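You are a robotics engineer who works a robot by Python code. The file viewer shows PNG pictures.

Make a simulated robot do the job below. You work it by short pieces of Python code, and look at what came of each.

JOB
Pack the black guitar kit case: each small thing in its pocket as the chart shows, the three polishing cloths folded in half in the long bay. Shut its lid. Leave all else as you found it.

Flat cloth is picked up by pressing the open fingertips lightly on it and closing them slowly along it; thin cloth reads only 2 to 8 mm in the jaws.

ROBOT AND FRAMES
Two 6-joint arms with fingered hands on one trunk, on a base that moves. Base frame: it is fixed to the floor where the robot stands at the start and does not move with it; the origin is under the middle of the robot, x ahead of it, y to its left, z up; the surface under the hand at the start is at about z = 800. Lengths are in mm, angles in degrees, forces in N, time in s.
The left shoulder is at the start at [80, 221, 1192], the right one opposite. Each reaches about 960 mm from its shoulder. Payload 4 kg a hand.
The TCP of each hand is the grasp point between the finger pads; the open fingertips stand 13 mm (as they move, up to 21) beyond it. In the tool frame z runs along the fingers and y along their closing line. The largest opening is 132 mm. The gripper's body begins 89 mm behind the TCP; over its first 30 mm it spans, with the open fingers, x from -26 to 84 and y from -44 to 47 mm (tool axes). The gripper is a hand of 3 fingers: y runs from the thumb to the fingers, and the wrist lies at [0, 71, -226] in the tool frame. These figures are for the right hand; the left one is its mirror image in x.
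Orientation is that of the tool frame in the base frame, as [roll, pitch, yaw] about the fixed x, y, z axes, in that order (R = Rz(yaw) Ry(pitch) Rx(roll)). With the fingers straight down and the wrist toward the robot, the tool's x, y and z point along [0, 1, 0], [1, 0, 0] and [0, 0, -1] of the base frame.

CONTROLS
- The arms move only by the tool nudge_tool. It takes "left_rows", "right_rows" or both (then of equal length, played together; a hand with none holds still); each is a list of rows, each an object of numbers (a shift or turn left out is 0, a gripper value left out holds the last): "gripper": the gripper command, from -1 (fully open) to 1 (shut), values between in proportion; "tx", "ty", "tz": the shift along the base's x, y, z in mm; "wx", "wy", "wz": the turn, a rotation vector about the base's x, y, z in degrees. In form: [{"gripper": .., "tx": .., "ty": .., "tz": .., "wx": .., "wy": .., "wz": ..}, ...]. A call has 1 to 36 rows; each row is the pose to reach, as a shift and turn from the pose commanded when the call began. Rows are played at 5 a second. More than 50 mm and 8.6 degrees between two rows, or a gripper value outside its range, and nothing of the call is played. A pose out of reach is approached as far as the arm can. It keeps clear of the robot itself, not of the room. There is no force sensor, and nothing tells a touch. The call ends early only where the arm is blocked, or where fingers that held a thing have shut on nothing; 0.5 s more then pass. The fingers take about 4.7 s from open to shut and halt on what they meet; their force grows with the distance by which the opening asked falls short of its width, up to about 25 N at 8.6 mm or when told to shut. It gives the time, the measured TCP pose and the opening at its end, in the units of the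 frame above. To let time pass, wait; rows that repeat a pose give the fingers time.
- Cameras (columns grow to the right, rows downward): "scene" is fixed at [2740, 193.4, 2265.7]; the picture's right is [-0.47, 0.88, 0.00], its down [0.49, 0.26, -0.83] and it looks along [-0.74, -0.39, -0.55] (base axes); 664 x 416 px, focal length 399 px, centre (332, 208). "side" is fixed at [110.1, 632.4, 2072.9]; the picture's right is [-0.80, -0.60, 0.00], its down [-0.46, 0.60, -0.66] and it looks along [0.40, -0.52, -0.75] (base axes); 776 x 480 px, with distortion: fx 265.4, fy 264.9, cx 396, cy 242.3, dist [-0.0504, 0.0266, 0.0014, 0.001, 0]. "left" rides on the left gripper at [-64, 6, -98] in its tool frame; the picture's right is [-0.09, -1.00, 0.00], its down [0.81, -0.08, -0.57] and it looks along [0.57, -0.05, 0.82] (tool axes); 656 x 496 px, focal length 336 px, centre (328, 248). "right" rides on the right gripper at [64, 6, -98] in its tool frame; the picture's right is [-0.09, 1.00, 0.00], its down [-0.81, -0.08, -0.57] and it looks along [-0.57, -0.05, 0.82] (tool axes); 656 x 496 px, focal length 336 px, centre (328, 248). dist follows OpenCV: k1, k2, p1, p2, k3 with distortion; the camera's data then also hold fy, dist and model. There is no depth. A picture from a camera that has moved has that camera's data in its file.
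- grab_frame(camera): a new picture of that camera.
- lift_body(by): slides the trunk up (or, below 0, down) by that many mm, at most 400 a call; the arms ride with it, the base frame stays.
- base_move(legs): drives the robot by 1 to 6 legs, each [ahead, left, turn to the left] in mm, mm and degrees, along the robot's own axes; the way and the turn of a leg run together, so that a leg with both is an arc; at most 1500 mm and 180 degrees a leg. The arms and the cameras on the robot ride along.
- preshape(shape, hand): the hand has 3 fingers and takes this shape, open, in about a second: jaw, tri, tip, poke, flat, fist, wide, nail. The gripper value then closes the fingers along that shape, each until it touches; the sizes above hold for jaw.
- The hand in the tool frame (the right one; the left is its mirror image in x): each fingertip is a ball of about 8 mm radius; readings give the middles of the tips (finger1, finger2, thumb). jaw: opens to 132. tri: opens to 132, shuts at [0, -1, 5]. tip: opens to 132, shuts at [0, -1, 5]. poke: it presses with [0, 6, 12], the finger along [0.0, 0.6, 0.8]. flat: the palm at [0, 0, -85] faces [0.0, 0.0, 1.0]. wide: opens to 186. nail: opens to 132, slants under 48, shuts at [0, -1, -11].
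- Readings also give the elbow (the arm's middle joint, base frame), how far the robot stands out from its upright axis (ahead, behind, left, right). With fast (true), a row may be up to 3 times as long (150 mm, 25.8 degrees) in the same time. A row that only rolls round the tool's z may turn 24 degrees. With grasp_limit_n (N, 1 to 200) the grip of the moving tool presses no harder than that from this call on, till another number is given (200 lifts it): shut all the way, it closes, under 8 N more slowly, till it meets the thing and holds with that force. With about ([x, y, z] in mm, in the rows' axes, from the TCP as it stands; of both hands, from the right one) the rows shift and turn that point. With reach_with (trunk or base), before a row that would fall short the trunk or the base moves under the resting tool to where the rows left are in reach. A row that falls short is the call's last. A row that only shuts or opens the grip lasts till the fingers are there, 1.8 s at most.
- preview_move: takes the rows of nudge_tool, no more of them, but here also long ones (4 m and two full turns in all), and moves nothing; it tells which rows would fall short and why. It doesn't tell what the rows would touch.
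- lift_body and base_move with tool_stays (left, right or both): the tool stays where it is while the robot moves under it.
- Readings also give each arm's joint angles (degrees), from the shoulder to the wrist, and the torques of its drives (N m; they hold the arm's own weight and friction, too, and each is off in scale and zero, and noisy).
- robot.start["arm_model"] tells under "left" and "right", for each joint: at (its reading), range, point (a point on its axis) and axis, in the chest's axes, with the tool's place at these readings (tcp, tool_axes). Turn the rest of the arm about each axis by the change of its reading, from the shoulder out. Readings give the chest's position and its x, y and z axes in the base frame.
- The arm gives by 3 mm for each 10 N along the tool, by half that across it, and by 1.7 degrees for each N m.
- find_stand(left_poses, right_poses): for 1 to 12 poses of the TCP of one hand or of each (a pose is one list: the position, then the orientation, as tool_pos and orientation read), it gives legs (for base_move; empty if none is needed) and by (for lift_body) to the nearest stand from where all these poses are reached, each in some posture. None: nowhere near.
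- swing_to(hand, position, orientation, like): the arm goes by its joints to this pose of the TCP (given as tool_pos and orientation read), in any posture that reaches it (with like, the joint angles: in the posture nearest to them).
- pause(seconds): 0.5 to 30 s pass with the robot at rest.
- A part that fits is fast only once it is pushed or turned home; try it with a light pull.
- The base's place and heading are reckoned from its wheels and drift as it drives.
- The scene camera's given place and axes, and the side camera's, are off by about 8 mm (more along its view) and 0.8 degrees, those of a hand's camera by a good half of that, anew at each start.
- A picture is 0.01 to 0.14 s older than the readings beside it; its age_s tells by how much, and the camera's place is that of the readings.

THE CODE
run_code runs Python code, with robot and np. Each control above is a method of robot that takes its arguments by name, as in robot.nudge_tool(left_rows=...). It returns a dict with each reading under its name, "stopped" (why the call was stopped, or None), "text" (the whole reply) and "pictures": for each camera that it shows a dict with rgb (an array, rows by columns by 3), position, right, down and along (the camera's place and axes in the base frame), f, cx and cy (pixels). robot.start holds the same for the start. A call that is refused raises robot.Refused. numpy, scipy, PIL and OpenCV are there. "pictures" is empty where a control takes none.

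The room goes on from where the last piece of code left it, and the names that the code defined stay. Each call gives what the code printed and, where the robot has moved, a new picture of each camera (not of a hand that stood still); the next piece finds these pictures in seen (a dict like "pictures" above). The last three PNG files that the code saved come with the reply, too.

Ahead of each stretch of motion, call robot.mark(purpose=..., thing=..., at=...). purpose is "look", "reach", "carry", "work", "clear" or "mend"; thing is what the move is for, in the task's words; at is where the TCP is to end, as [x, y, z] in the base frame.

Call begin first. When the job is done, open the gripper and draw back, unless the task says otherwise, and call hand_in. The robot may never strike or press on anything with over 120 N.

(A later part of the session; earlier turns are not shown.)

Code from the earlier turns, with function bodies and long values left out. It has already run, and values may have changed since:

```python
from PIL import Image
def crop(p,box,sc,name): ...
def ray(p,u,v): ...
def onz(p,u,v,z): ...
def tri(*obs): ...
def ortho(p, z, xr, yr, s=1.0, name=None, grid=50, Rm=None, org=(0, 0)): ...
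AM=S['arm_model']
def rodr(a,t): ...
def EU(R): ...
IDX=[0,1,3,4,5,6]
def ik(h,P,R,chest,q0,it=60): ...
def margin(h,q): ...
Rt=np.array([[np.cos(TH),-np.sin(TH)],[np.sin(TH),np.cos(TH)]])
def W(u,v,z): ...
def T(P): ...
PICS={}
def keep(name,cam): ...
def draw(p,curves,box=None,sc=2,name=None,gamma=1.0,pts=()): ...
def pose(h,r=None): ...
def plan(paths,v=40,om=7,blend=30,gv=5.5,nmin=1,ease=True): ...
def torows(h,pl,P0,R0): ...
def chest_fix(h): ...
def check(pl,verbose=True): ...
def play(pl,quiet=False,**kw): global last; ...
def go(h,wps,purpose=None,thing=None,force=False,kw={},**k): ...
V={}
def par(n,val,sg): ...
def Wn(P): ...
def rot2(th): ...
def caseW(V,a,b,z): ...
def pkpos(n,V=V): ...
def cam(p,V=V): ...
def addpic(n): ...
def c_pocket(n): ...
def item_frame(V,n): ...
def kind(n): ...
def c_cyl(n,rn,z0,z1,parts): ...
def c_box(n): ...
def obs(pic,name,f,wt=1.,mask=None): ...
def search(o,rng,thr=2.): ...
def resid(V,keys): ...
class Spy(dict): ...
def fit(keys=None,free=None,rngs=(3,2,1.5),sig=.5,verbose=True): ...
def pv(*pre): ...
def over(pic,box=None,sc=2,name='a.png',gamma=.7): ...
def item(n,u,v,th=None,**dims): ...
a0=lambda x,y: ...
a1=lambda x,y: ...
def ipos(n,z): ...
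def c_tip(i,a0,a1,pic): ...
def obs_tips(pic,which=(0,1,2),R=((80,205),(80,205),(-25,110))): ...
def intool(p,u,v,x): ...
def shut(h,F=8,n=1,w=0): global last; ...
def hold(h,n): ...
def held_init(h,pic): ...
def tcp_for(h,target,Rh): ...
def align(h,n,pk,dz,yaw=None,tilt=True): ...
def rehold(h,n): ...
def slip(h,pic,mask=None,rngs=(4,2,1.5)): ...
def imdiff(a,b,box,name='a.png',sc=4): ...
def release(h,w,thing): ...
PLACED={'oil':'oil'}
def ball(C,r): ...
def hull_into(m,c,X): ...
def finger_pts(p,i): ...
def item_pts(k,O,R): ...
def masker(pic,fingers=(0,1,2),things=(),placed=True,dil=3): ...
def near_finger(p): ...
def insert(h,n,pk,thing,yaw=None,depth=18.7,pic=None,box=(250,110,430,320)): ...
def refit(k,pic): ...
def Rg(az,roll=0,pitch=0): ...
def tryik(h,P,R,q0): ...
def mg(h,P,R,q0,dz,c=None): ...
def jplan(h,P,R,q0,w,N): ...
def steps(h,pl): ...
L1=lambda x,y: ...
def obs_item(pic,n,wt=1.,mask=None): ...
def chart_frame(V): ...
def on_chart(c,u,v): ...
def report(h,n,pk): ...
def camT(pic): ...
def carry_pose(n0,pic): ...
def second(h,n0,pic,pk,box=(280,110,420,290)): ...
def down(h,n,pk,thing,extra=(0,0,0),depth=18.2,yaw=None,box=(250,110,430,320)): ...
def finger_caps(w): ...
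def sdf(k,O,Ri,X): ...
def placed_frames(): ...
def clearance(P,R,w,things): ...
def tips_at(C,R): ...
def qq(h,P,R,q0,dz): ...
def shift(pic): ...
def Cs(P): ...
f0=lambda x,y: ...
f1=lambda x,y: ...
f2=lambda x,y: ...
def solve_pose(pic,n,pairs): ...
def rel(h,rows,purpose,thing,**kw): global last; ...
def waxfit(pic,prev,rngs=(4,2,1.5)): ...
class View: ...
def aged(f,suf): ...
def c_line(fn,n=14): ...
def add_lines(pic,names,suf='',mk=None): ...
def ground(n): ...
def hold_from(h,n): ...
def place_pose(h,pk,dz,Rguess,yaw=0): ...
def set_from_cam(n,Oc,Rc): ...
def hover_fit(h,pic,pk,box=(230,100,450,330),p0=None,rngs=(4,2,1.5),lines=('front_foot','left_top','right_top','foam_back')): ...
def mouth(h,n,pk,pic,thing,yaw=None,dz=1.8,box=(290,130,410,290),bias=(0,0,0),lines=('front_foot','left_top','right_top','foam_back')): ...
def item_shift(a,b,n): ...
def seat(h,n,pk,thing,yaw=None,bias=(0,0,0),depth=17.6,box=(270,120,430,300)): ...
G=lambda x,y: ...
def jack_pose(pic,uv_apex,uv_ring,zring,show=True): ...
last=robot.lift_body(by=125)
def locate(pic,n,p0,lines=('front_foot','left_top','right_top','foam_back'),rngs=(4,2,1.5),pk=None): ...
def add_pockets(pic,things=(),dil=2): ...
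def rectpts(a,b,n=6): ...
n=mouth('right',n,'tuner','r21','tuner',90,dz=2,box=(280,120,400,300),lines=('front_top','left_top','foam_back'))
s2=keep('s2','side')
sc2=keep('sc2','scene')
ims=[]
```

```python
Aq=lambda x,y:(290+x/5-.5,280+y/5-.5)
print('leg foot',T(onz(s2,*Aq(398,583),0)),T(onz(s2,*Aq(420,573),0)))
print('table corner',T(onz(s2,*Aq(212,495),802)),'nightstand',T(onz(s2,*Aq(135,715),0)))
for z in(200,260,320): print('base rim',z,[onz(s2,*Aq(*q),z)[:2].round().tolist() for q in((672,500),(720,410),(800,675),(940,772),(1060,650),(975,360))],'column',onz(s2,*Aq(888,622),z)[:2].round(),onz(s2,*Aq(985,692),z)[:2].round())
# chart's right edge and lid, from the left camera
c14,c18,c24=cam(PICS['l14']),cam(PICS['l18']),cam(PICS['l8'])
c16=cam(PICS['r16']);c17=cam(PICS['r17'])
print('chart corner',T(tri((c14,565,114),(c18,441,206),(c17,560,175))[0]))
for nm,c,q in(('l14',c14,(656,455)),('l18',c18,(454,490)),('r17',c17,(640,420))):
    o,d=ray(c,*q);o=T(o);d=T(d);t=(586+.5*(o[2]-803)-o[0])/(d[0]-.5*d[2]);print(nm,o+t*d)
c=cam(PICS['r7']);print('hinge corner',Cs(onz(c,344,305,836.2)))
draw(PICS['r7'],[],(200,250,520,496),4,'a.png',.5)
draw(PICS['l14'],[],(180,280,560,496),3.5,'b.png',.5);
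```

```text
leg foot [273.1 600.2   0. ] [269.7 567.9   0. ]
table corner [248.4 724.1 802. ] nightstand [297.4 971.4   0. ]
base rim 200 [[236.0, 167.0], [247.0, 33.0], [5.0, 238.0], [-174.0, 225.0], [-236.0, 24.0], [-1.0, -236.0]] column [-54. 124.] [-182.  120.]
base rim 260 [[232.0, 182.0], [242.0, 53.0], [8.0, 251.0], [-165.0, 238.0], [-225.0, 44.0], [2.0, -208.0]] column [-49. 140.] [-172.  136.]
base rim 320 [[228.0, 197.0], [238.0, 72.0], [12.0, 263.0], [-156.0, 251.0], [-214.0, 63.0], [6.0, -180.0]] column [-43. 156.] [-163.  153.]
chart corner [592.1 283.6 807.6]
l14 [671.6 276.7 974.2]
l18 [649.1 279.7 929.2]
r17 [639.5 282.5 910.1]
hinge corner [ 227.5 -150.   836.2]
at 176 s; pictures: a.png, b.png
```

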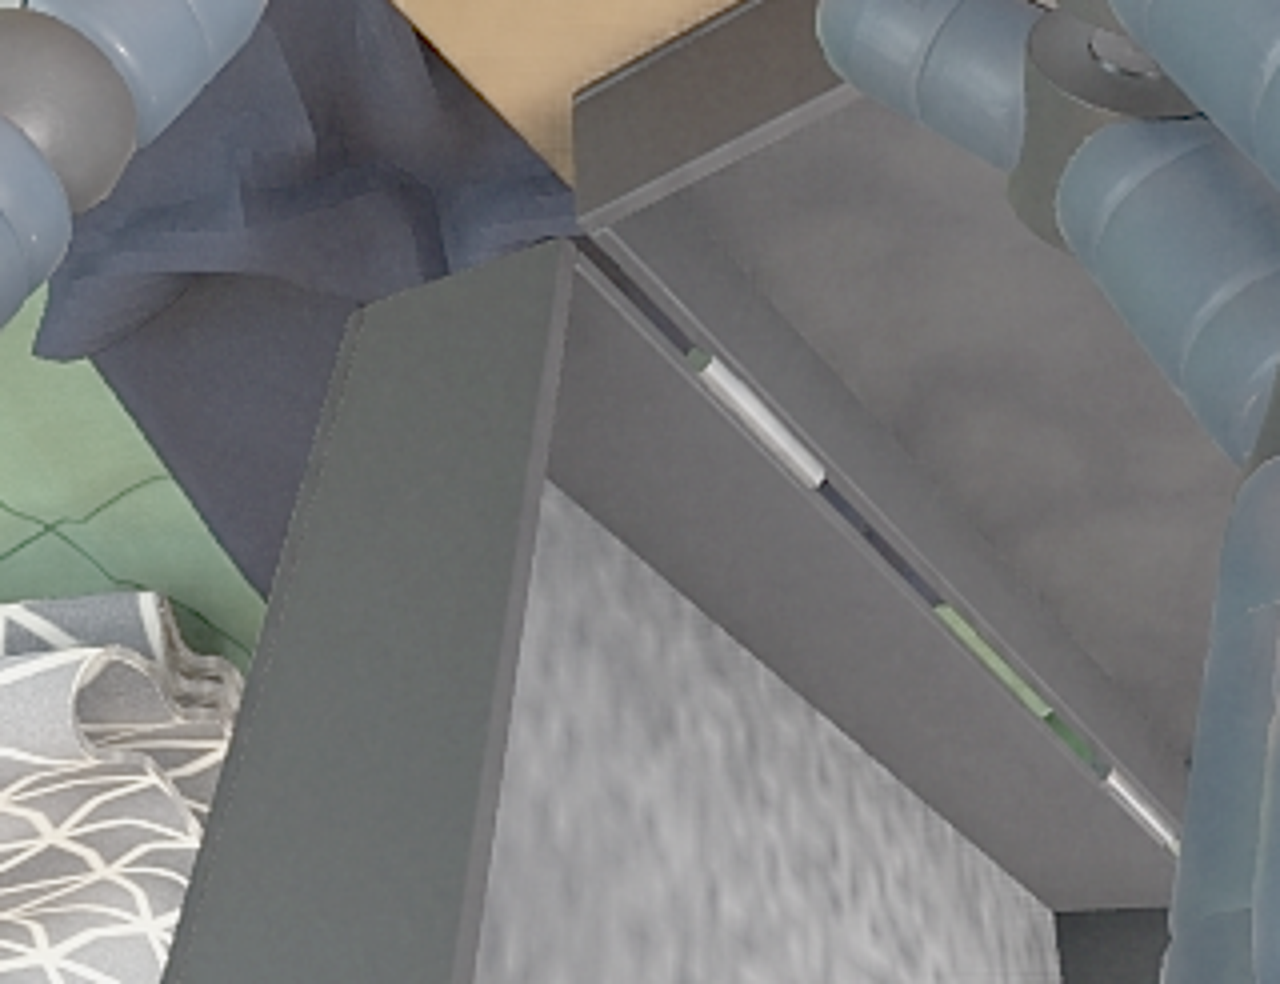

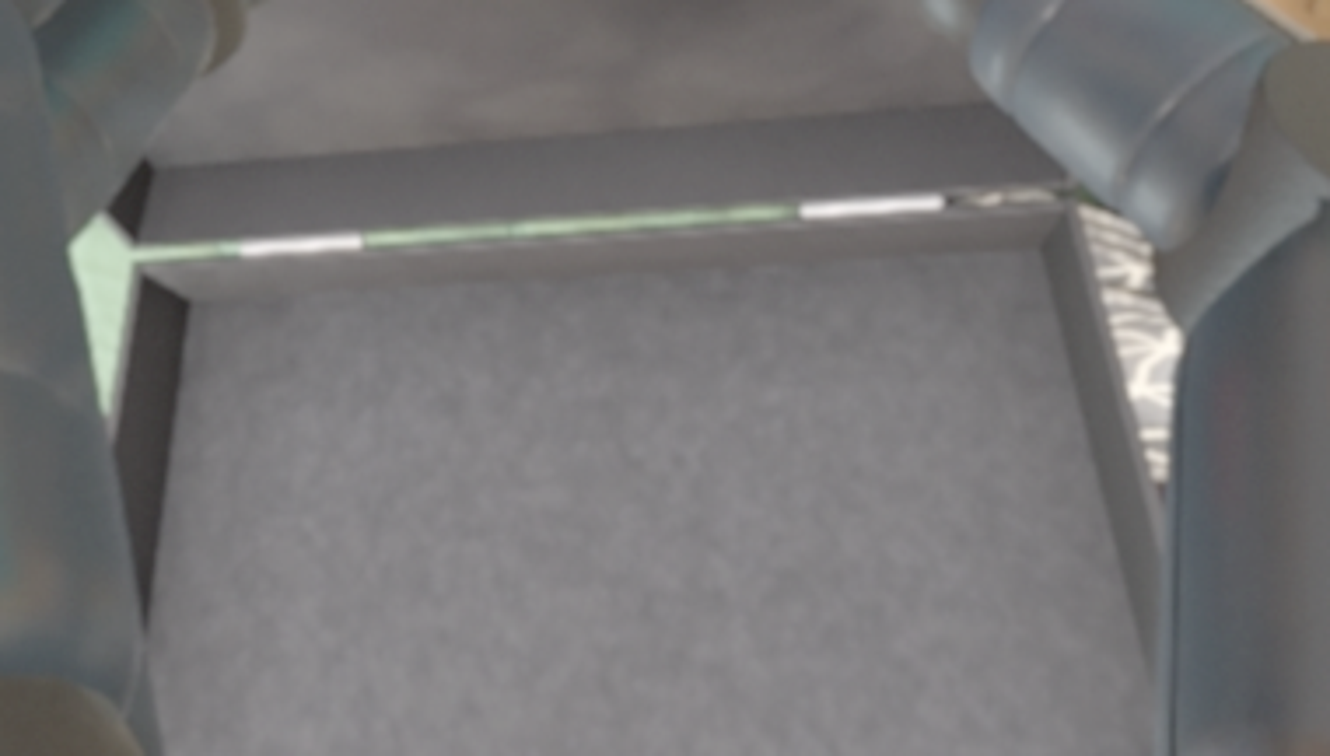

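```python
HD=V['cth']-24
def chest_at(h,u0,v0,dz):
    cp,cR=chest_fix(h);x,y,th=last['robot x, y, heading'];Rz=rodr([0,0,1],np.radians(HD-th))
    return Rz@(cp-[x,y,0])+W(u0,v0,dz),Rz@cR
def Rc(h,dl,lean=-8,tilt=0):
    R=Rg(HD+180+(dl if h=='left' else -dl),lean)
    a=np.radians(HD);return rodr([np.sin(a),-np.cos(a),0],np.radians(tilt))@R
QG={'left':[-20,10,0,90,-20,-60,-160],'right':[-20,10,0,90,-20,-60,-160]}
QG['left']=[-20,10,0,90,-15,-60,-160]
def evalset(u0,v0,dz,dl,lean,poses):
    out=[]
    for nm,(u,vc,z,tilt) in poses.items():
        s=nm+':'
        for h,off in(('left',92),('right',-98)):
            q,e=ik(h,W(u,vc+off,z),Rc(h,dl,lean,tilt),chest_at(h,u0,v0,dz),QG[h])
            s+=(' %3d'%margin(h,q)+'(j%d)'%(1+IDX[int(np.argmin(np.minimum(q-np.array(AM[h]['range'])[:,0],np.array(AM[h]['range'])[:,1]-q)[IDX]))]) if e<1 else '   -    ')
        out.append(s)
    return ' | '.join(out)
poses={'grey':(392,64,815,0),'greyUp':(420,64,960,0),'teal':(392,328,815,0),'hi':(660,108,1010,0),'Bend':(781,108,830,0),'Astart':(796,108,930,20),'Aend':(690,108,830,5)}
for u0,v0 in((60,120),(60,190),(100,190)):
  for dz in(-150,-100):
    for dl in(8,15):
        print(u0,v0,dz,dl,evalset(u0,v0,dz,dl,-8,poses))
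```

```text
60 120 -150 8 grey:  22(j6)  10(j4) | greyUp:   3(j6)   -     | teal:   -      28(j6) | hi:   8(j7)  10(j7) | Bend:  20(j7)  11(j7) | Astart:  22(j7)  11(j7) | Aend:  21(j7)  13(j7)
60 120 -150 15 grey:  18(j6)  10(j4) | greyUp:   0(j6)   -     | teal:   -      23(j6) | hi:  12(j6)  15(j7) | Bend:  28(j7)  20(j7) | Astart:  30(j7)  21(j7) | Aend:  29(j7)  22(j7)
60 120 -100 8 grey:  29(j6)  18(j4) | greyUp:  10(j6)   -     | teal:   -      35(j6) | hi:  11(j7)  10(j7) | Bend:  25(j7)  12(j7) | Astart:  27(j7)  13(j7) | Aend:  26(j7)  14(j7)
60 120 -100 15 grey:  24(j6)  18(j4) | greyUp:   7(j6)   -     | teal:   0(j7)  30(j6) | hi:  16(j7)  17(j7) | Bend:  34(j7)  21(j7) | Astart:  35(j7)  23(j7) | Aend:  33(j7)  24(j7)
60 190 -150 8 grey:  17(j6)   -     | greyUp:   1(j6)   -     | teal:  10(j7)  24(j4) | hi:  14(j7)   4(j7) | Bend:  29(j7)   3(j7) | Astart:  30(j7)   3(j7) | Aend:  29(j7)   3(j7)
60 190 -150 15 grey:  13(j6)   2(j7) | greyUp:   -       -     | teal:  12(j4)  25(j4) | hi:  12(j6)   9(j7) | Bend:  37(j7)  12(j7) | Astart:  37(j7)  12(j7) | Aend:  36(j7)  12(j7)
60 190 -100 8 grey:  24(j6)   -     | greyUp:   7(j6)   -     | teal:  13(j7)  31(j4) | hi:  17(j7)   4(j7) | Bend:  35(j7)   3(j7) | Astart:  35(j7)   3(j7) | Aend:  34(j7)   3(j7)
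60 190 -100 15 grey:  20(j6)   1(j7) | greyUp:   4(j6)   -     | teal:  20(j4)  32(j4) | hi:  18(j6)  10(j7) | Bend:  31(j4)  13(j7) | Astart:  43(j7)  13(j7) | Aend:  41(j7)  13(j7)
100 190 -150 8 grey:  14(j6)   -     | greyUp:   -       -     | teal:   8(j4)  21(j4) | hi:  11(j6)   4(j7) | Bend:  27(j7)   3(j7) | Astart:  29(j7)   3(j7) | Aend:  29(j7)   3(j7)
100 190 -150 15 grey:  10(j6)   -     | greyUp:   -       -     | teal:   9(j4)  22(j4) | hi:   9(j6)   9(j7) | Bend:  34(j7)  12(j7) | Astart:  36(j7)  12(j7) | Aend:  36(j7)  12(j7)
100 190 -100 8 grey:  20(j6)   -     | greyUp:   4(j6)   -     | teal:  17(j4)  29(j4) | hi:  17(j6)   4(j7) | Bend:  32(j7)   3(j7) | Astart:  34(j7)   3(j7) | Aend:  34(j7)   3(j7)
100 190 -100 15 grey:  16(j6)   -     | greyUp:   0(j6)   -     | teal:  17(j4)  30(j4) | hi:  14(j6)  10(j7) | Bend:  40(j7)  12(j7) | Astart:  41(j7)  13(j7) | Aend:  41(j7)  13(j7)
at 176 s; pictures: none, as the robot has not moved
```

```python
for u0,v0 in((0,160),(30,160),(30,140)):
  for dz in(-100,-60,0):
    for dl in(12,):
        print(u0,v0,dz,dl,evalset(u0,v0,dz,dl,-8,poses))
print(evalset(0,430,-100,12,-8,{'yellow':(388,592,815,0),'up':(420,592,960,0),'up2':(450,520,960,0),'up3':(450,450,960,0)}))
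print(evalset(0,430,-60,12,-8,{'yellow':(388,592,815,0),'up':(420,592,960,0),'up2':(450,520,960,0),'up3':(450,450,960,0)}))
```

```text
0 160 -100 12 grey:  28(j6)   8(j7) | greyUp:  11(j6)   6(j4) | teal:   7(j7)  38(j6) | hi:  18(j7)  10(j7) | Bend:   -      13(j7) | Astart:  40(j7)  13(j7) | Aend:  36(j7)  13(j7)
0 160 -60 12 grey:  33(j6)   9(j7) | greyUp:  16(j6)   7(j7) | teal:   9(j7)  44(j6) | hi:  21(j7)  10(j7) | Bend:   -      14(j7) | Astart:  45(j4)  15(j7) | Aend:  41(j7)  14(j7)
0 160 0 12 grey:  41(j6)   9(j7) | greyUp:  24(j6)   7(j7) | teal:  14(j7)  52(j6) | hi:  25(j7)  11(j7) | Bend:   -       -     | Astart:  24(j4)  18(j7) | Aend:  24(j4)  17(j7)
30 160 -100 12 grey:  26(j6)   9(j7) | greyUp:   9(j6)   2(j4) | teal:   8(j7)  36(j6) | hi:  18(j7)  10(j7) | Bend:  16(j4)  12(j7) | Astart:  38(j7)  13(j7) | Aend:  35(j7)  13(j7)
30 160 -60 12 grey:  31(j6)   9(j7) | greyUp:  14(j6)   7(j4) | teal:  10(j7)  42(j6) | hi:  21(j7)  10(j7) | Bend:   -      13(j7) | Astart:  44(j7)  14(j7) | Aend:  40(j7)  14(j7)
30 160 0 12 grey:  39(j6)  10(j7) | greyUp:  22(j6)   8(j7) | teal:  15(j7)  50(j6) | hi:  25(j7)  11(j7) | Bend:   -      18(j4) | Astart:  43(j4)  17(j7) | Aend:  41(j4)  17(j7)
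30 140 -100 12 grey:  27(j6)  16(j7) | greyUp:   9(j6)   2(j4) | teal:   2(j7)  35(j6) | hi:  16(j7)  12(j7) | Bend:  26(j4)  15(j7) | Astart:  35(j7)  16(j7) | Aend:  33(j7)  16(j7)
30 140 -60 12 grey:  32(j6)  17(j7) | greyUp:  15(j6)   7(j4) | teal:   4(j7)  41(j6) | hi:  19(j7)  13(j7) | Bend:   -      16(j7) | Astart:  41(j7)  18(j7) | Aend:  37(j7)  18(j7)
30 140 0 12 grey:  40(j6)  19(j7) | greyUp:  23(j6)  13(j7) | teal:   8(j7)  49(j6) | hi:  23(j7)  14(j7) | Bend:   -      12(j4) | Astart:  46(j4)  22(j7) | Aend:  45(j4)  20(j7)
yellow:   9(j7)  39(j6) | up:   0(j7)  19(j6) | up2:   9(j7)  20(j4) | up3:  18(j7)  14(j4)
yellow:  11(j7)  44(j6) | up:   2(j7)  25(j6) | up2:  12(j7)  24(j4) | up3:  21(j7)  19(j4)
at 176 s; pictures: none, as the robot has not moved
```

```python
def CW(a,b,z): return caseW(V,a,b,z)[0]
pf=placed_frames()
for h,b in(('left',84),('right',-106)):
  for tilt in(0,10,20,30):
    s=''
    for a in(85,95,105):
      for z in(820,832):
        R=Rc(h,12,-8,tilt);m=[]
        for w in(3,24):
            cl=clearance(tips_at(CW(a,b,z),R),R,w,pf);m.append(min([min(x) for x in cl.values()] or[25]))
        s+=' a%d z%d: %4.0f/%4.0f'%(a,z,*m)
    print(h,tilt,s)
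```

```text
left 0  a85 z820:    4/  -3 a85 z832:    8/   2 a95 z820:   12/   7 a95 z832:   16/  11 a105 z820:   21/  16 a105 z832:   25/  20
left 10  a85 z820:   -6/ -11 a85 z832:   -3/  -8 a95 z820:    2/  -3 a95 z832:    6/   1 a105 z820:   11/   5 a105 z832:   16/  11
left 20  a85 z820:  -14/ -18 a85 z832:  -12/ -16 a95 z820:   -7/ -12 a95 z832:   -2/  -6 a105 z820:    2/  -3 a105 z832:    7/   2
left 30  a85 z820:  -22/ -24 a85 z832:  -17/ -18 a95 z820:  -15/ -18 a95 z832:  -11/ -14 a105 z820:   -7/ -11 a105 z832:   -3/  -7
right 0  a85 z820:   -0/  -6 a85 z832:    6/  -2 a95 z820:    8/   2 a95 z832:   14/   8 a105 z820:   17/  12 a105 z832:   23/  17
right 10  a85 z820:   -9/ -13 a85 z832:   -2/  -8 a95 z820:   -2/  -7 a95 z832:    6/  -0 a105 z820:    6/   0 a105 z832:   14/   8
right 20  a85 z820:  -16/ -20 a85 z832:  -10/ -14 a95 z820:  -12/ -15 a95 z832:   -3/  -9 a105 z820:   -4/  -9 a105 z832:    2/  -2
right 30  a85 z820:  -23/ -22 a85 z832:  -15/ -20 a95 z820:  -19/ -22 a95 z832:  -12/ -16 a105 z820:  -13/ -15 a105 z832:   -7/ -12
at 176 s; pictures: none, as the robot has not moved
```

```python
import inspect
print(QG, IDX, AM['left']['range'], AM['right']['range'])
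ps=keep('s_c0','side'); pc=keep('sc_c0','scene')
crop(ps,(200,60,600,400),2.5,'a.png'); crop(pc,(200,80,520,330),3,'b.png')
```

```text
{'left': [-20, 10, 0, 90, -15, -60, -160], 'right': [-20, 10, 0, 90, -20, -60, -160]} [0, 1, 3, 4, 5, 6] [[-107.0, 107.0], [-66.0, 124.0], [0.0, 0.0], [2.0, 147.0], [-164.0, 164.0], [-115.0, 115.0], [-172.0, 172.0]] [[-107.0, 107.0], [-66.0, 124.0], [0.0, 0.0], [2.0, 147.0], [-164.0, 164.0], [-115.0, 115.0], [-172.0, 172.0]]
at 176 s; pictures: a.png, b.png
```

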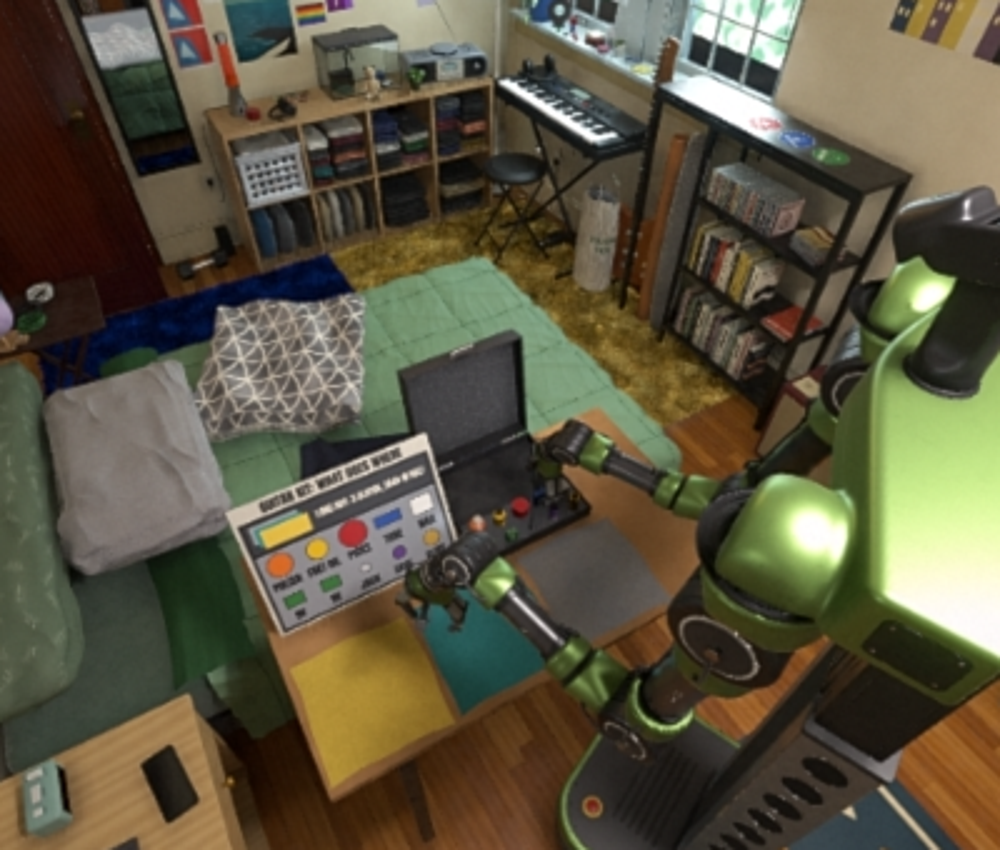

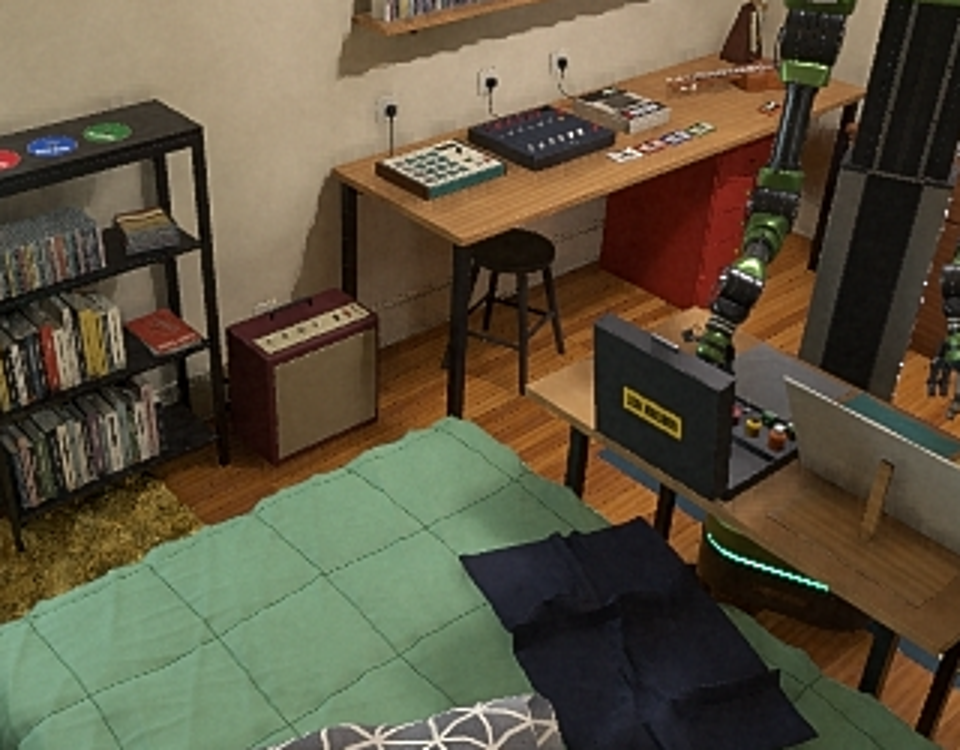

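```python
def basepose(): 
    x,y,th=last['robot x, y, heading']; return np.array([x,y,0.]),th
def pre_move(P,R,u0,v0,hd=HD):
    """pose now that becomes (P,R) once the base has driven to table (u0,v0), heading hd"""
    B,th=basepose(); Rz=rodr([0,0,1],np.radians(th-hd))
    return Rz@(np.array(P)-W(u0,v0,0))+B, Rz@R
def leg_to(u0,v0,hd=HD):
    B,th=basepose(); d=rodr([0,0,1],np.radians(-th))@(W(u0,v0,0)-B); return [float(d[0]),float(d[1]),float(hd-th)]
PL,RL=pre_move(W(392,156,985),Rc('left',12,-8,0),30,160)
PR,RRr=pre_move(W(392,-34,985),Rc('right',12,-8,0),30,160)
print(PL,PR,leg_to(30,160))
P0,R0=pose('right');P1,R1=pose('left')
pl=plan({'right':[(P0+[0,0,75],R0,23),(PR,RRr,44)],'left':[(P1+(PL-P1)*.15,R1,58),(PL,RL,44)]})
check(pl)
pv=robot.preview_move(left_rows=torows('left',pl['left'],P1,R1),right_rows=torows('right',pl['right'],P0,R0));print(pv['text'])
for r in pl['right']: print(T(r[0]).round(),round(r[2]))
```

```text
[363.1 -10.3 985. ] [ 358.4 -200.2  985. ] [91.18422662140607, 131.36517393054214, -22.590449398818617]
right 11 rows; margin 9 err 0.0 elbow z 1109 q [  -1.5  -29.3    0.   137.4   -2.9  -66.8 -163.5]
left 11 rows; margin 17 err 0.0 elbow z 1109 q [ -53.6   -3.6    0.   117.   -40.   -98.  -128.6]
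every row is in reach
left fingertips at the last pose, as now bent (base frame): [[323.0, -6.0, 982.0], [329.0, -29.0, 979.0], [401.0, -2.0, 982.0]]
right fingertips at the last pose, as now bent (base frame): [[338.0, -207.0, 978.0], [343.0, -184.0, 980.0], [378.0, -204.0, 981.0]]
[621.  55. 874.] 23
[621.  55. 904.] 23
[609.  50. 934.] 24
[582.  38. 943.] 27
[553.  26. 950.] 30
[525.  13. 957.] 33
[495.   0. 964.] 35
[466. -12. 971.] 38
[438. -25. 978.] 41
[417. -33. 983.] 43
[409. -37. 985.] 44
at 176 s; pictures: scene, side
```

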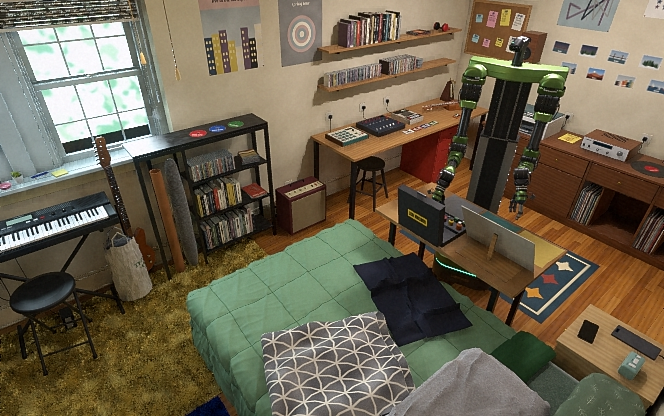

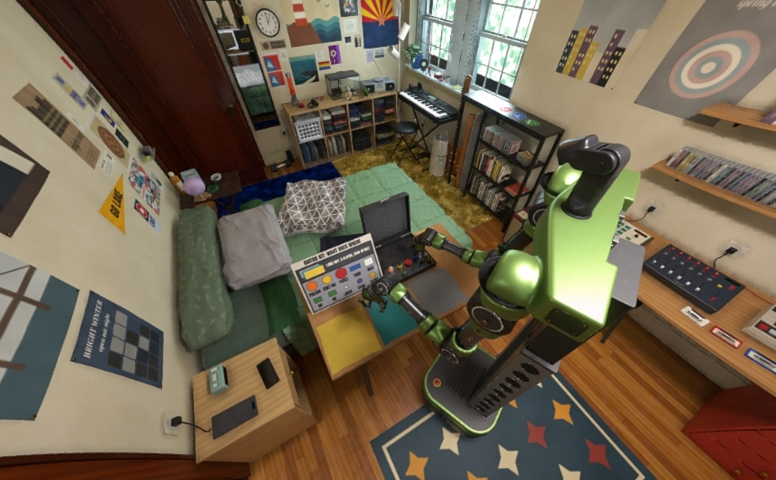

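```python
pc=PICS['sc_c0'];ps=PICS['s_c0']
crop(pc,(360,170,560,340),5,'a.png')
crop(ps,(330,300,560,460),4,'b.png')
ortho(ps,150,(-400,450),(-400,750),.9,'c.png',100,Rm=Rt)
```

```text
at 176 s; pictures: a.png, b.png, c.png
```

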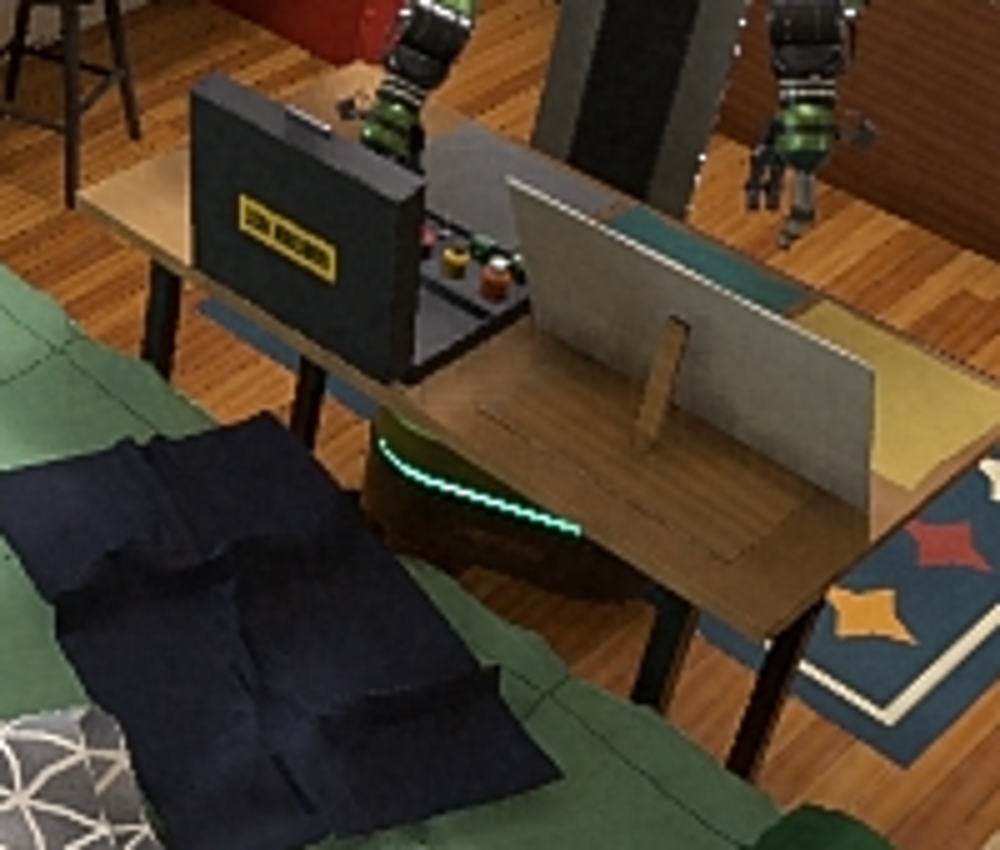

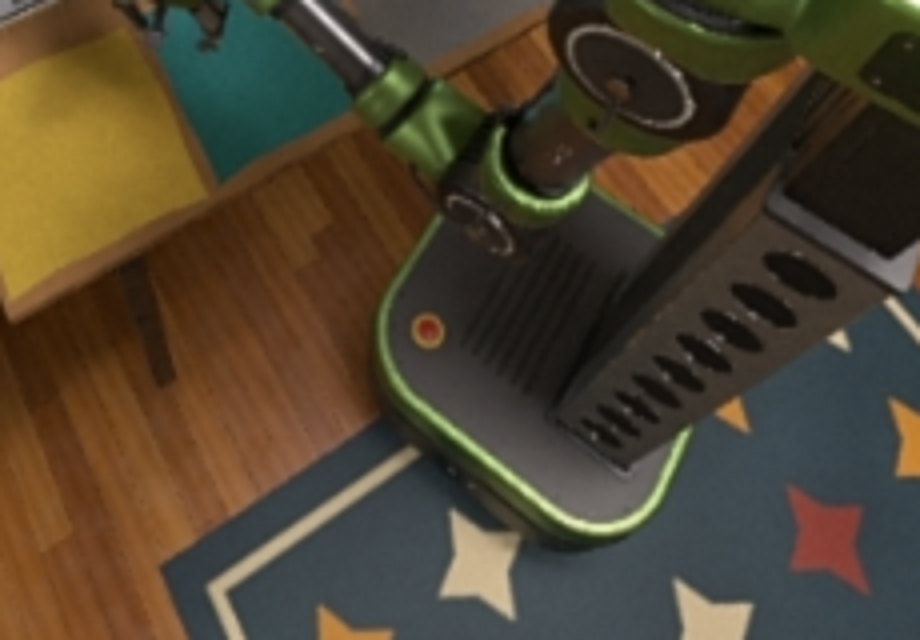

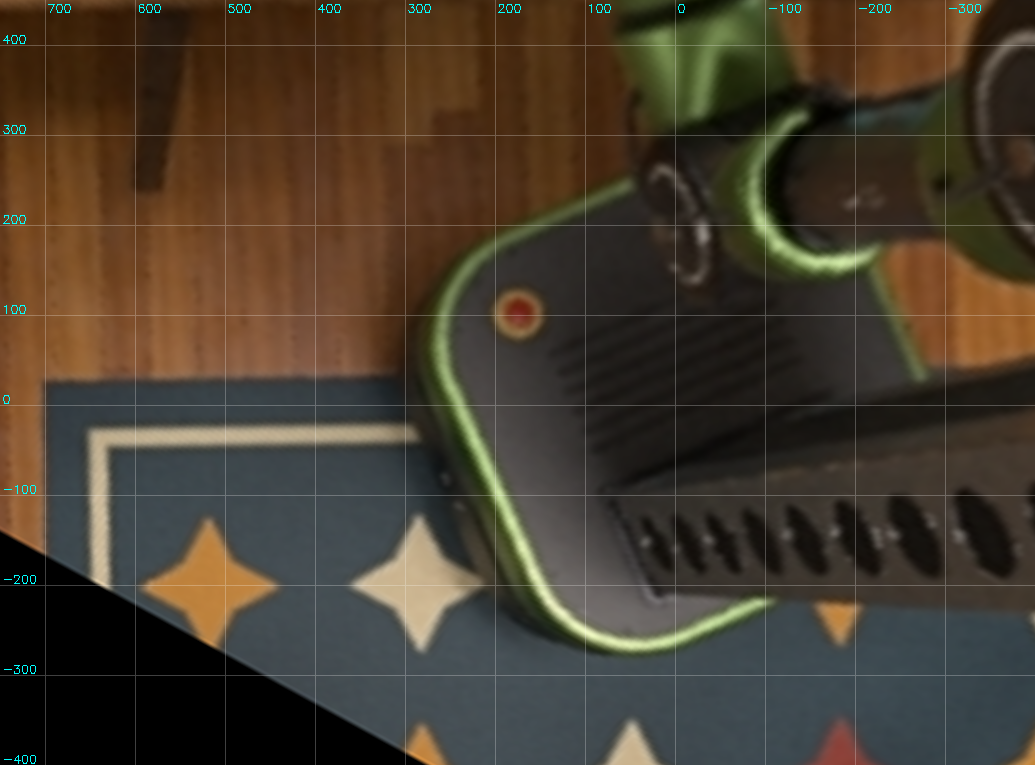

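```python
def on_u(p,px,py,u):
    o,d=ray(p,px,py);o=T(o);d=T(d);return (o+d*(u-o[0])/d[0]).round()
for nm,(x,y) in dict(fr_top=(313,370),fr_bot=(303,440),fl_top=(672,605),fl_bot=(650,700)).items():
    print(nm,[on_u(pc,360+x/5,170+y/5,u) for u in (270,300,330)])
for nm,(x,y) in dict(br_top=(165,280),br_bot=(157,360),bl_top=(790,645),bl_bot=(745,765)).items():
    print(nm,[on_u(pc,360+x/5,170+y/5,u) for u in (750,780,810)])
print(T(onz(ps,330+165/4,300+385/4,0)))
```

```text
fr_top [array([ 270., -266.,  223.]), array([ 300., -245.,  252.]), array([ 330., -223.,  280.])]
fr_bot [array([ 270., -264.,   76.]), array([ 300., -242.,  106.]), array([ 330., -221.,  137.])]
fl_top [array([270., 399., 219.]), array([300., 411., 247.]), array([330., 424., 276.])]
fl_bot [array([270., 409.,  34.]), array([300., 422.,  65.]), array([330., 434.,  96.])]
br_top [array([ 750., -181.,  670.]), array([ 780., -154.,  698.]), array([ 810., -128.,  727.])]
br_bot [array([ 750., -180.,  532.]), array([ 780., -154.,  563.]), array([ 810., -127.,  594.])]
bl_top [array([750., 726., 719.]), array([780., 736., 746.]), array([810., 746., 774.])]
bl_bot [array([750., 725., 532.]), array([780., 735., 563.]), array([810., 745., 594.])]
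[265.1 587.4   0. ]
at 176 s; pictures: none, as the robot has not moved
```

```python
robot.mark(purpose='reach',thing='grey polishing cloth',at=W(392,-34,985).round(1).tolist())
play(pl)
last=robot.base_move(legs=[leg_to(30,160)]);print(last['text'])
print(T(pose('left')[0]),T(pose('right')[0]))
keep('Lg0','left');keep('Rg0','right');addpic('Lg0');addpic('Rg0')
```

```text
t 179.2 stopped: None
  right T [409.2 -37.  984.7] miss [ 0.4  0.  -0.3] [-0.3 -0.1  0.3] w 43.0 q [  -2.  -29.    0.  137.   -3.  -67. -164.]
  left T [335.8 138.7 984.8] miss [ 0.1  0.4 -0.2] [-0.1  0.2  0. ] w 44.2 q [ -53.   -4.    0.  117.  -40.  -98. -129.]
clock: 181.3
left_tool_pos: [448.5, -36.7, 985.1]
left_orientation: [179.8, 7.9, -100.2]
left_gripper_width: 44.2
left_shape: jaw
left_fingertips: [[-12.1, 29.7, 5.1], [11.5, 30.3, 6.4], [-0.2, -30.5, 3.9]]
left_joint angles: [-53.1, -3.4, 0.0, 117.0, -39.7, -97.8, -128.9]
left_joint torques: [-1.57, 8.28, -0.31, 7.68, -0.36, -0.18, 0.29]
left_elbow: [276.0, 269.0, 1109.0]
right_tool_pos: [372.6, -211.1, 984.7]
right_orientation: [-179.8, 7.9, -123.9]
right_gripper_width: 43.0
right_shape: jaw
right_fingertips: [[12.0, 30.3, 4.6], [-11.9, 29.6, 5.9], [-0.4, -30.9, 3.7]]
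right_joint angles: [-1.6, -29.1, 0.0, 137.2, -2.9, -66.6, -163.7]
right_joint torques: [1.78, -0.6, 0.84, 10.02, -0.41, 0.58, -0.14]
right_elbow: [-34.0, -73.0, 1140.0]
trunk travel left (down, up): [-739.0, 101.0]
robot x, y, heading: [112.1, 109.0, -22.1]
stands out: [440.0, 290.0, 320.0, 300.0]
chest position: [133.0, 102.4, 1487.5]
chest axes: [[0.9259, -0.3775, -0.0132], [0.3775, 0.926, -0.0003], [0.0123, -0.0047, 0.9999]]
[424.7 148.9 985.1] [426.2 -41.3 984.7]
at 181 s; pictures: scene, right, left, side
```

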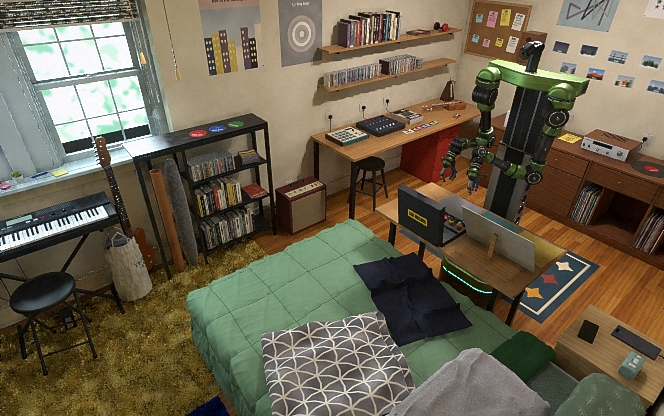

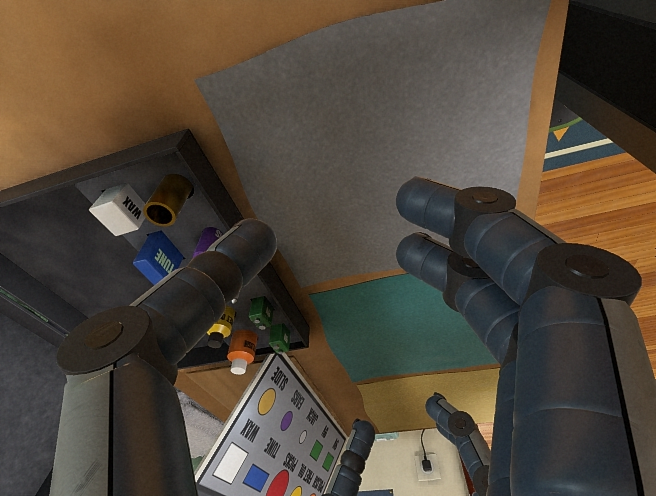

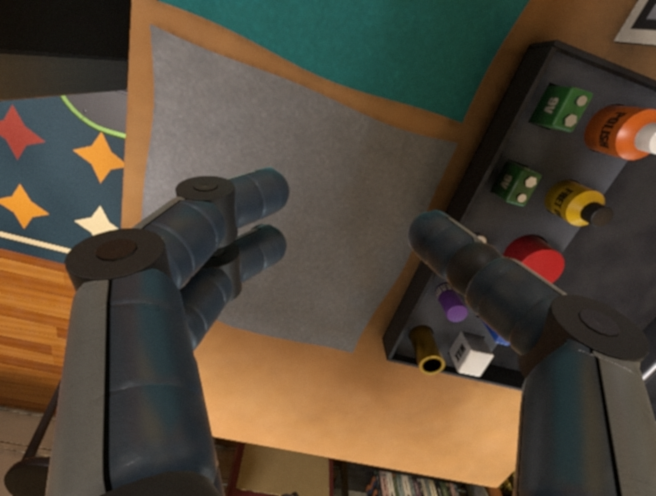

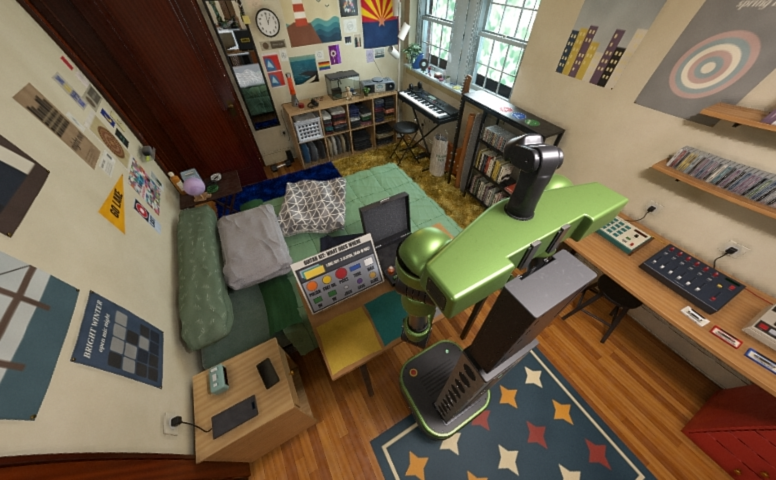

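```python
a=ortho(cam(PICS['Lg0']),803,(230,720),(-120,330),1.6,None,50,Rm=Rt)
b=ortho(cam(PICS['Rg0']),803,(230,720),(-120,330),1.6,None,50,Rm=Rt)
Image.fromarray(np.hstack([a,b])).save('a.png')
print(T(basepose()[0]))
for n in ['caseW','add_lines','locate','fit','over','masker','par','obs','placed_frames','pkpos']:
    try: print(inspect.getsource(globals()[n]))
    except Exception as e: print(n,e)
print({k:round(float(v),2) for k,v in V.items() if not any(k.endswith(s) for s in('_px','_py','_pz','_wx','_wy','_wz'))})
```

```text
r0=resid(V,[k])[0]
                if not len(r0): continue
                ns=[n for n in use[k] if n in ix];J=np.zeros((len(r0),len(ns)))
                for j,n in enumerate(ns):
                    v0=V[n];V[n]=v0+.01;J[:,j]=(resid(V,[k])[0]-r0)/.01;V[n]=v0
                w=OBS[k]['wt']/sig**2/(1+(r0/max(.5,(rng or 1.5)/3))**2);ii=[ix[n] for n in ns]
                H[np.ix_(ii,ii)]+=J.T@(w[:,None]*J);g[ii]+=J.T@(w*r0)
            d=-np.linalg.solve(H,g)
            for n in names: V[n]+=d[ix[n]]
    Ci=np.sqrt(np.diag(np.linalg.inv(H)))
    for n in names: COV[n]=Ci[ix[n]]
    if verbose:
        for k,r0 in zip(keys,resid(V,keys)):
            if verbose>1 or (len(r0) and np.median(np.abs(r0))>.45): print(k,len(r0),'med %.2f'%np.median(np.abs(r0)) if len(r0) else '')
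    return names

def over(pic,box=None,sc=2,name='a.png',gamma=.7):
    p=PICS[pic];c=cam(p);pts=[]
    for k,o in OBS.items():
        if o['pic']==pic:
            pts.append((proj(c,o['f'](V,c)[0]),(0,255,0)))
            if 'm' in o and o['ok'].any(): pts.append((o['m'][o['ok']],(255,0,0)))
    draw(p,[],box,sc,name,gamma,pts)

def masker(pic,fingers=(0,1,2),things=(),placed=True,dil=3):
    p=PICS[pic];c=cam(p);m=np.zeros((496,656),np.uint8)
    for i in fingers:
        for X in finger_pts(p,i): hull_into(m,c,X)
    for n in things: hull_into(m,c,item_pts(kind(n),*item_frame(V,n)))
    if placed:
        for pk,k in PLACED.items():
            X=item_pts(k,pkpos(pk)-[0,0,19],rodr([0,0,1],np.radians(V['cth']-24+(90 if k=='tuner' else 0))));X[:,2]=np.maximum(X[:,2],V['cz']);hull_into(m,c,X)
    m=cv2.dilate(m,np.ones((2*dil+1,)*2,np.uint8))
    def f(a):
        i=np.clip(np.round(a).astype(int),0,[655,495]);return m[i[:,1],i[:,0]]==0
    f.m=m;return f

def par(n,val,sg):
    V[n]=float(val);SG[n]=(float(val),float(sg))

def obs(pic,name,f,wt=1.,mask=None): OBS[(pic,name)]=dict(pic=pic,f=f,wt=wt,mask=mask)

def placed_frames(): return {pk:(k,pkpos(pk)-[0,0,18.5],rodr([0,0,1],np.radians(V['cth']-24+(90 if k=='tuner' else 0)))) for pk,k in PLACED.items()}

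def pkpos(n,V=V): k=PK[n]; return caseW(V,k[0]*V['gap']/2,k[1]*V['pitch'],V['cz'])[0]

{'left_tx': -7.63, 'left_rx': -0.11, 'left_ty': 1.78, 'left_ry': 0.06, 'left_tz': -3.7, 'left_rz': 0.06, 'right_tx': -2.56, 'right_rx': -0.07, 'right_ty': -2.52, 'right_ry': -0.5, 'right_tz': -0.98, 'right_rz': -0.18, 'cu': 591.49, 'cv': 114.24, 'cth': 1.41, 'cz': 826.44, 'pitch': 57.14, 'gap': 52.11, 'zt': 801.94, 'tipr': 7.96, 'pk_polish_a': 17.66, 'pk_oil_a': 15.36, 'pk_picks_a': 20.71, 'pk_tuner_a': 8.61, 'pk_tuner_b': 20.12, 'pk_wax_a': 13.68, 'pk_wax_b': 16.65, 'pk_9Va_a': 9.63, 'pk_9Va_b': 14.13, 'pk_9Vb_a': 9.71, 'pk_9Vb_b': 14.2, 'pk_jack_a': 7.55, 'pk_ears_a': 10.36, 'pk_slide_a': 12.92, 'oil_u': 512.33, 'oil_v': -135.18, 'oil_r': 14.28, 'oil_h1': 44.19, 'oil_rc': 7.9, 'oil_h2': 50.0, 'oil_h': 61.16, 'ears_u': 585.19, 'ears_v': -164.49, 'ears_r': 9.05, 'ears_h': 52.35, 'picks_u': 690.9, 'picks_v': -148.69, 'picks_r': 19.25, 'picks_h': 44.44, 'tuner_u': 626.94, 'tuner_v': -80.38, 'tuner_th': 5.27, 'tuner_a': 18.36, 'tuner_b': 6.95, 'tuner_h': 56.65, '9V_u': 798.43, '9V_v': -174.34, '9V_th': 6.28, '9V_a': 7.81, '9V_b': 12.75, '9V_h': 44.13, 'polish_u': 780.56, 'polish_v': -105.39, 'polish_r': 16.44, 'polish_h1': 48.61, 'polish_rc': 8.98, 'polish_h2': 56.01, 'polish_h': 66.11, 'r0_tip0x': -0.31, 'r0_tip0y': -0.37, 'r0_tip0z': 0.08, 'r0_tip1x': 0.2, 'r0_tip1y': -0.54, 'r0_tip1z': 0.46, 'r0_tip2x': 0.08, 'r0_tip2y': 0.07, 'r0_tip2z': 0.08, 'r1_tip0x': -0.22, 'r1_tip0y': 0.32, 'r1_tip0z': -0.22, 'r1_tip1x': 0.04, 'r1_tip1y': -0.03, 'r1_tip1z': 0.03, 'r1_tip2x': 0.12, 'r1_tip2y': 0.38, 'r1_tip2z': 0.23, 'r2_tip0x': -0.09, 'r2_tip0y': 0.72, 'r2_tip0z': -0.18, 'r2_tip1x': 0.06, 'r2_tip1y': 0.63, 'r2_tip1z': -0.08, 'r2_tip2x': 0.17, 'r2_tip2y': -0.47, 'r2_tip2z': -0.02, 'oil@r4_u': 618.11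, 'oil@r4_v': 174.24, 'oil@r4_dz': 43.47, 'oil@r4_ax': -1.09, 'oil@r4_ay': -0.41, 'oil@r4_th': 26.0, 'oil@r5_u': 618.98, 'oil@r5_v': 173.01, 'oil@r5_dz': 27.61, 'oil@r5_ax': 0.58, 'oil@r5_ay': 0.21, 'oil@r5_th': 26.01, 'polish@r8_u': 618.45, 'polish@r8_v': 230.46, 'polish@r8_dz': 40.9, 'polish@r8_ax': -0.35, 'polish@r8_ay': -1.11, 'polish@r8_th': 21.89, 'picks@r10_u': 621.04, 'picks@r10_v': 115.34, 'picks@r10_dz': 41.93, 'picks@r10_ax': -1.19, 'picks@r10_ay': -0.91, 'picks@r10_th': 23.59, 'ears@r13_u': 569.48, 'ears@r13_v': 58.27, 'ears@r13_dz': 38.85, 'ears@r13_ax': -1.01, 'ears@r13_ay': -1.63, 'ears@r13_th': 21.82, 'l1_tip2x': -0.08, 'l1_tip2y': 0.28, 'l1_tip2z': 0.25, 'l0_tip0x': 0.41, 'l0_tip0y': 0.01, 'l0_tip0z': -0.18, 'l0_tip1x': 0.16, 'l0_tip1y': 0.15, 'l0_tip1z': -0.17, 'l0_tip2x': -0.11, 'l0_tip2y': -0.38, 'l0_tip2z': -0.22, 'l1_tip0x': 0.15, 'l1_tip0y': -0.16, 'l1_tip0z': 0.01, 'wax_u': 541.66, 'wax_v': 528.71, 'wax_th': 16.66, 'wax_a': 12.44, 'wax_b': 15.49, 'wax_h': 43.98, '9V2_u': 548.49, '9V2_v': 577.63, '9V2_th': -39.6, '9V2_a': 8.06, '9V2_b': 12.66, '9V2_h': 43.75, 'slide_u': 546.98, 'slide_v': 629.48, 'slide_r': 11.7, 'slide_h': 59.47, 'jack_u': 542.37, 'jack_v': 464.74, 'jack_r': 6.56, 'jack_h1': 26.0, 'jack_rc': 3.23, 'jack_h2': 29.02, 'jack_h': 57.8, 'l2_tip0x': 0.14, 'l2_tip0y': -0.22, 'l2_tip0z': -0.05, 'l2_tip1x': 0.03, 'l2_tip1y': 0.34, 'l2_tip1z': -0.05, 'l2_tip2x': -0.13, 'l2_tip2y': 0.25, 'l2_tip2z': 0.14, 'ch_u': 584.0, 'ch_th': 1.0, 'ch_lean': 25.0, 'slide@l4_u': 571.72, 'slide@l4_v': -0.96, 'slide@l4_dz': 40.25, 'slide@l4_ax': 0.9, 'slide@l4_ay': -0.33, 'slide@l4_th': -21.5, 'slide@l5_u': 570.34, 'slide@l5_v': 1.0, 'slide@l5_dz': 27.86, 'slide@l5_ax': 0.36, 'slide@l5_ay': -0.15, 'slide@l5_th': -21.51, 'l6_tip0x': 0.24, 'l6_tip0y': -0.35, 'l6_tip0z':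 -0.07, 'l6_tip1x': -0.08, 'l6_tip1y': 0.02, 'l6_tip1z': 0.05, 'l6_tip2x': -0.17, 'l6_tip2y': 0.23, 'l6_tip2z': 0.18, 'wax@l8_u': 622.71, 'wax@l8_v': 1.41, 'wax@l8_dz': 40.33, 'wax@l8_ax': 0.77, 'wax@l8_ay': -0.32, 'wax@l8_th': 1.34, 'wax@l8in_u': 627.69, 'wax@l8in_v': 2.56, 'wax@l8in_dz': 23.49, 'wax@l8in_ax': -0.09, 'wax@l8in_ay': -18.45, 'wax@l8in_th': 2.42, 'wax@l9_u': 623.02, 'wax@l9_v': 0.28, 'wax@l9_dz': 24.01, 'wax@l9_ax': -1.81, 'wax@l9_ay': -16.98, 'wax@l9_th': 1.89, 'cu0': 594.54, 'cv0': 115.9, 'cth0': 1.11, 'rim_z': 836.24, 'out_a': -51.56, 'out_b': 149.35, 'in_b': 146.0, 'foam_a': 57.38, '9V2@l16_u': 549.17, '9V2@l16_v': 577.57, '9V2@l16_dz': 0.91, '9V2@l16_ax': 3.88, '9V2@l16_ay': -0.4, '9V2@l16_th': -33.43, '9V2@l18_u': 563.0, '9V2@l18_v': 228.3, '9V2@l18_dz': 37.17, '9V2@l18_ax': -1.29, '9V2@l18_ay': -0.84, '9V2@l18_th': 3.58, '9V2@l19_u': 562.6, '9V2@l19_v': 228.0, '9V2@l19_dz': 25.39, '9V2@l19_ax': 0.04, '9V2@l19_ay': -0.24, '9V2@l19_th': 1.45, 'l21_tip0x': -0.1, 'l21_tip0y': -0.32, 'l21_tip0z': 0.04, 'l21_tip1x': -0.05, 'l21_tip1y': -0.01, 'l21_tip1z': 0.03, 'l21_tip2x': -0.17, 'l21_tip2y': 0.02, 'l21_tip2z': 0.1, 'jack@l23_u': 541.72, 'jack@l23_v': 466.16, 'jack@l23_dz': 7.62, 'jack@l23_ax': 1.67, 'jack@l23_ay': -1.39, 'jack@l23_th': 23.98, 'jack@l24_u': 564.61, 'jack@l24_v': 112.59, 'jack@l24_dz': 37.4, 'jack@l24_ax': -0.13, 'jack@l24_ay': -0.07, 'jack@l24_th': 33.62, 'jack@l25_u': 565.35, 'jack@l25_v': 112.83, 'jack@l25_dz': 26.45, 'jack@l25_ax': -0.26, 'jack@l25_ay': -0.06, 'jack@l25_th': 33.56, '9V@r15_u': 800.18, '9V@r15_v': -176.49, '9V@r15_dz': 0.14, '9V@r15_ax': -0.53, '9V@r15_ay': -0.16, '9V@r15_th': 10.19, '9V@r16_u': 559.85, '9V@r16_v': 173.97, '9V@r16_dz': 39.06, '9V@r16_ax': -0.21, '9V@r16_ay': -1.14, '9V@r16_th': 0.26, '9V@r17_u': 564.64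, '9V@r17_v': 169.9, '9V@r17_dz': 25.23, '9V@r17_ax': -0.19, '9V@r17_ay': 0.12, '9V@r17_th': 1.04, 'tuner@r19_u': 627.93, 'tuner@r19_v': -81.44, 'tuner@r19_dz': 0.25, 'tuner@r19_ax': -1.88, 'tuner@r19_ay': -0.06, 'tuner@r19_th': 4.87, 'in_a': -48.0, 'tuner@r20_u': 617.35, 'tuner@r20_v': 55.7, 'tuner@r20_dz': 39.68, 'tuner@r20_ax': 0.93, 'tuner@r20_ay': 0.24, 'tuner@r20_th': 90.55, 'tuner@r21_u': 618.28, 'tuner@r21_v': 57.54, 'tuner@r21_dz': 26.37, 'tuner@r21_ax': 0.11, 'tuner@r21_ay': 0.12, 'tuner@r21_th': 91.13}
at 181 s; pictures: a.png
```

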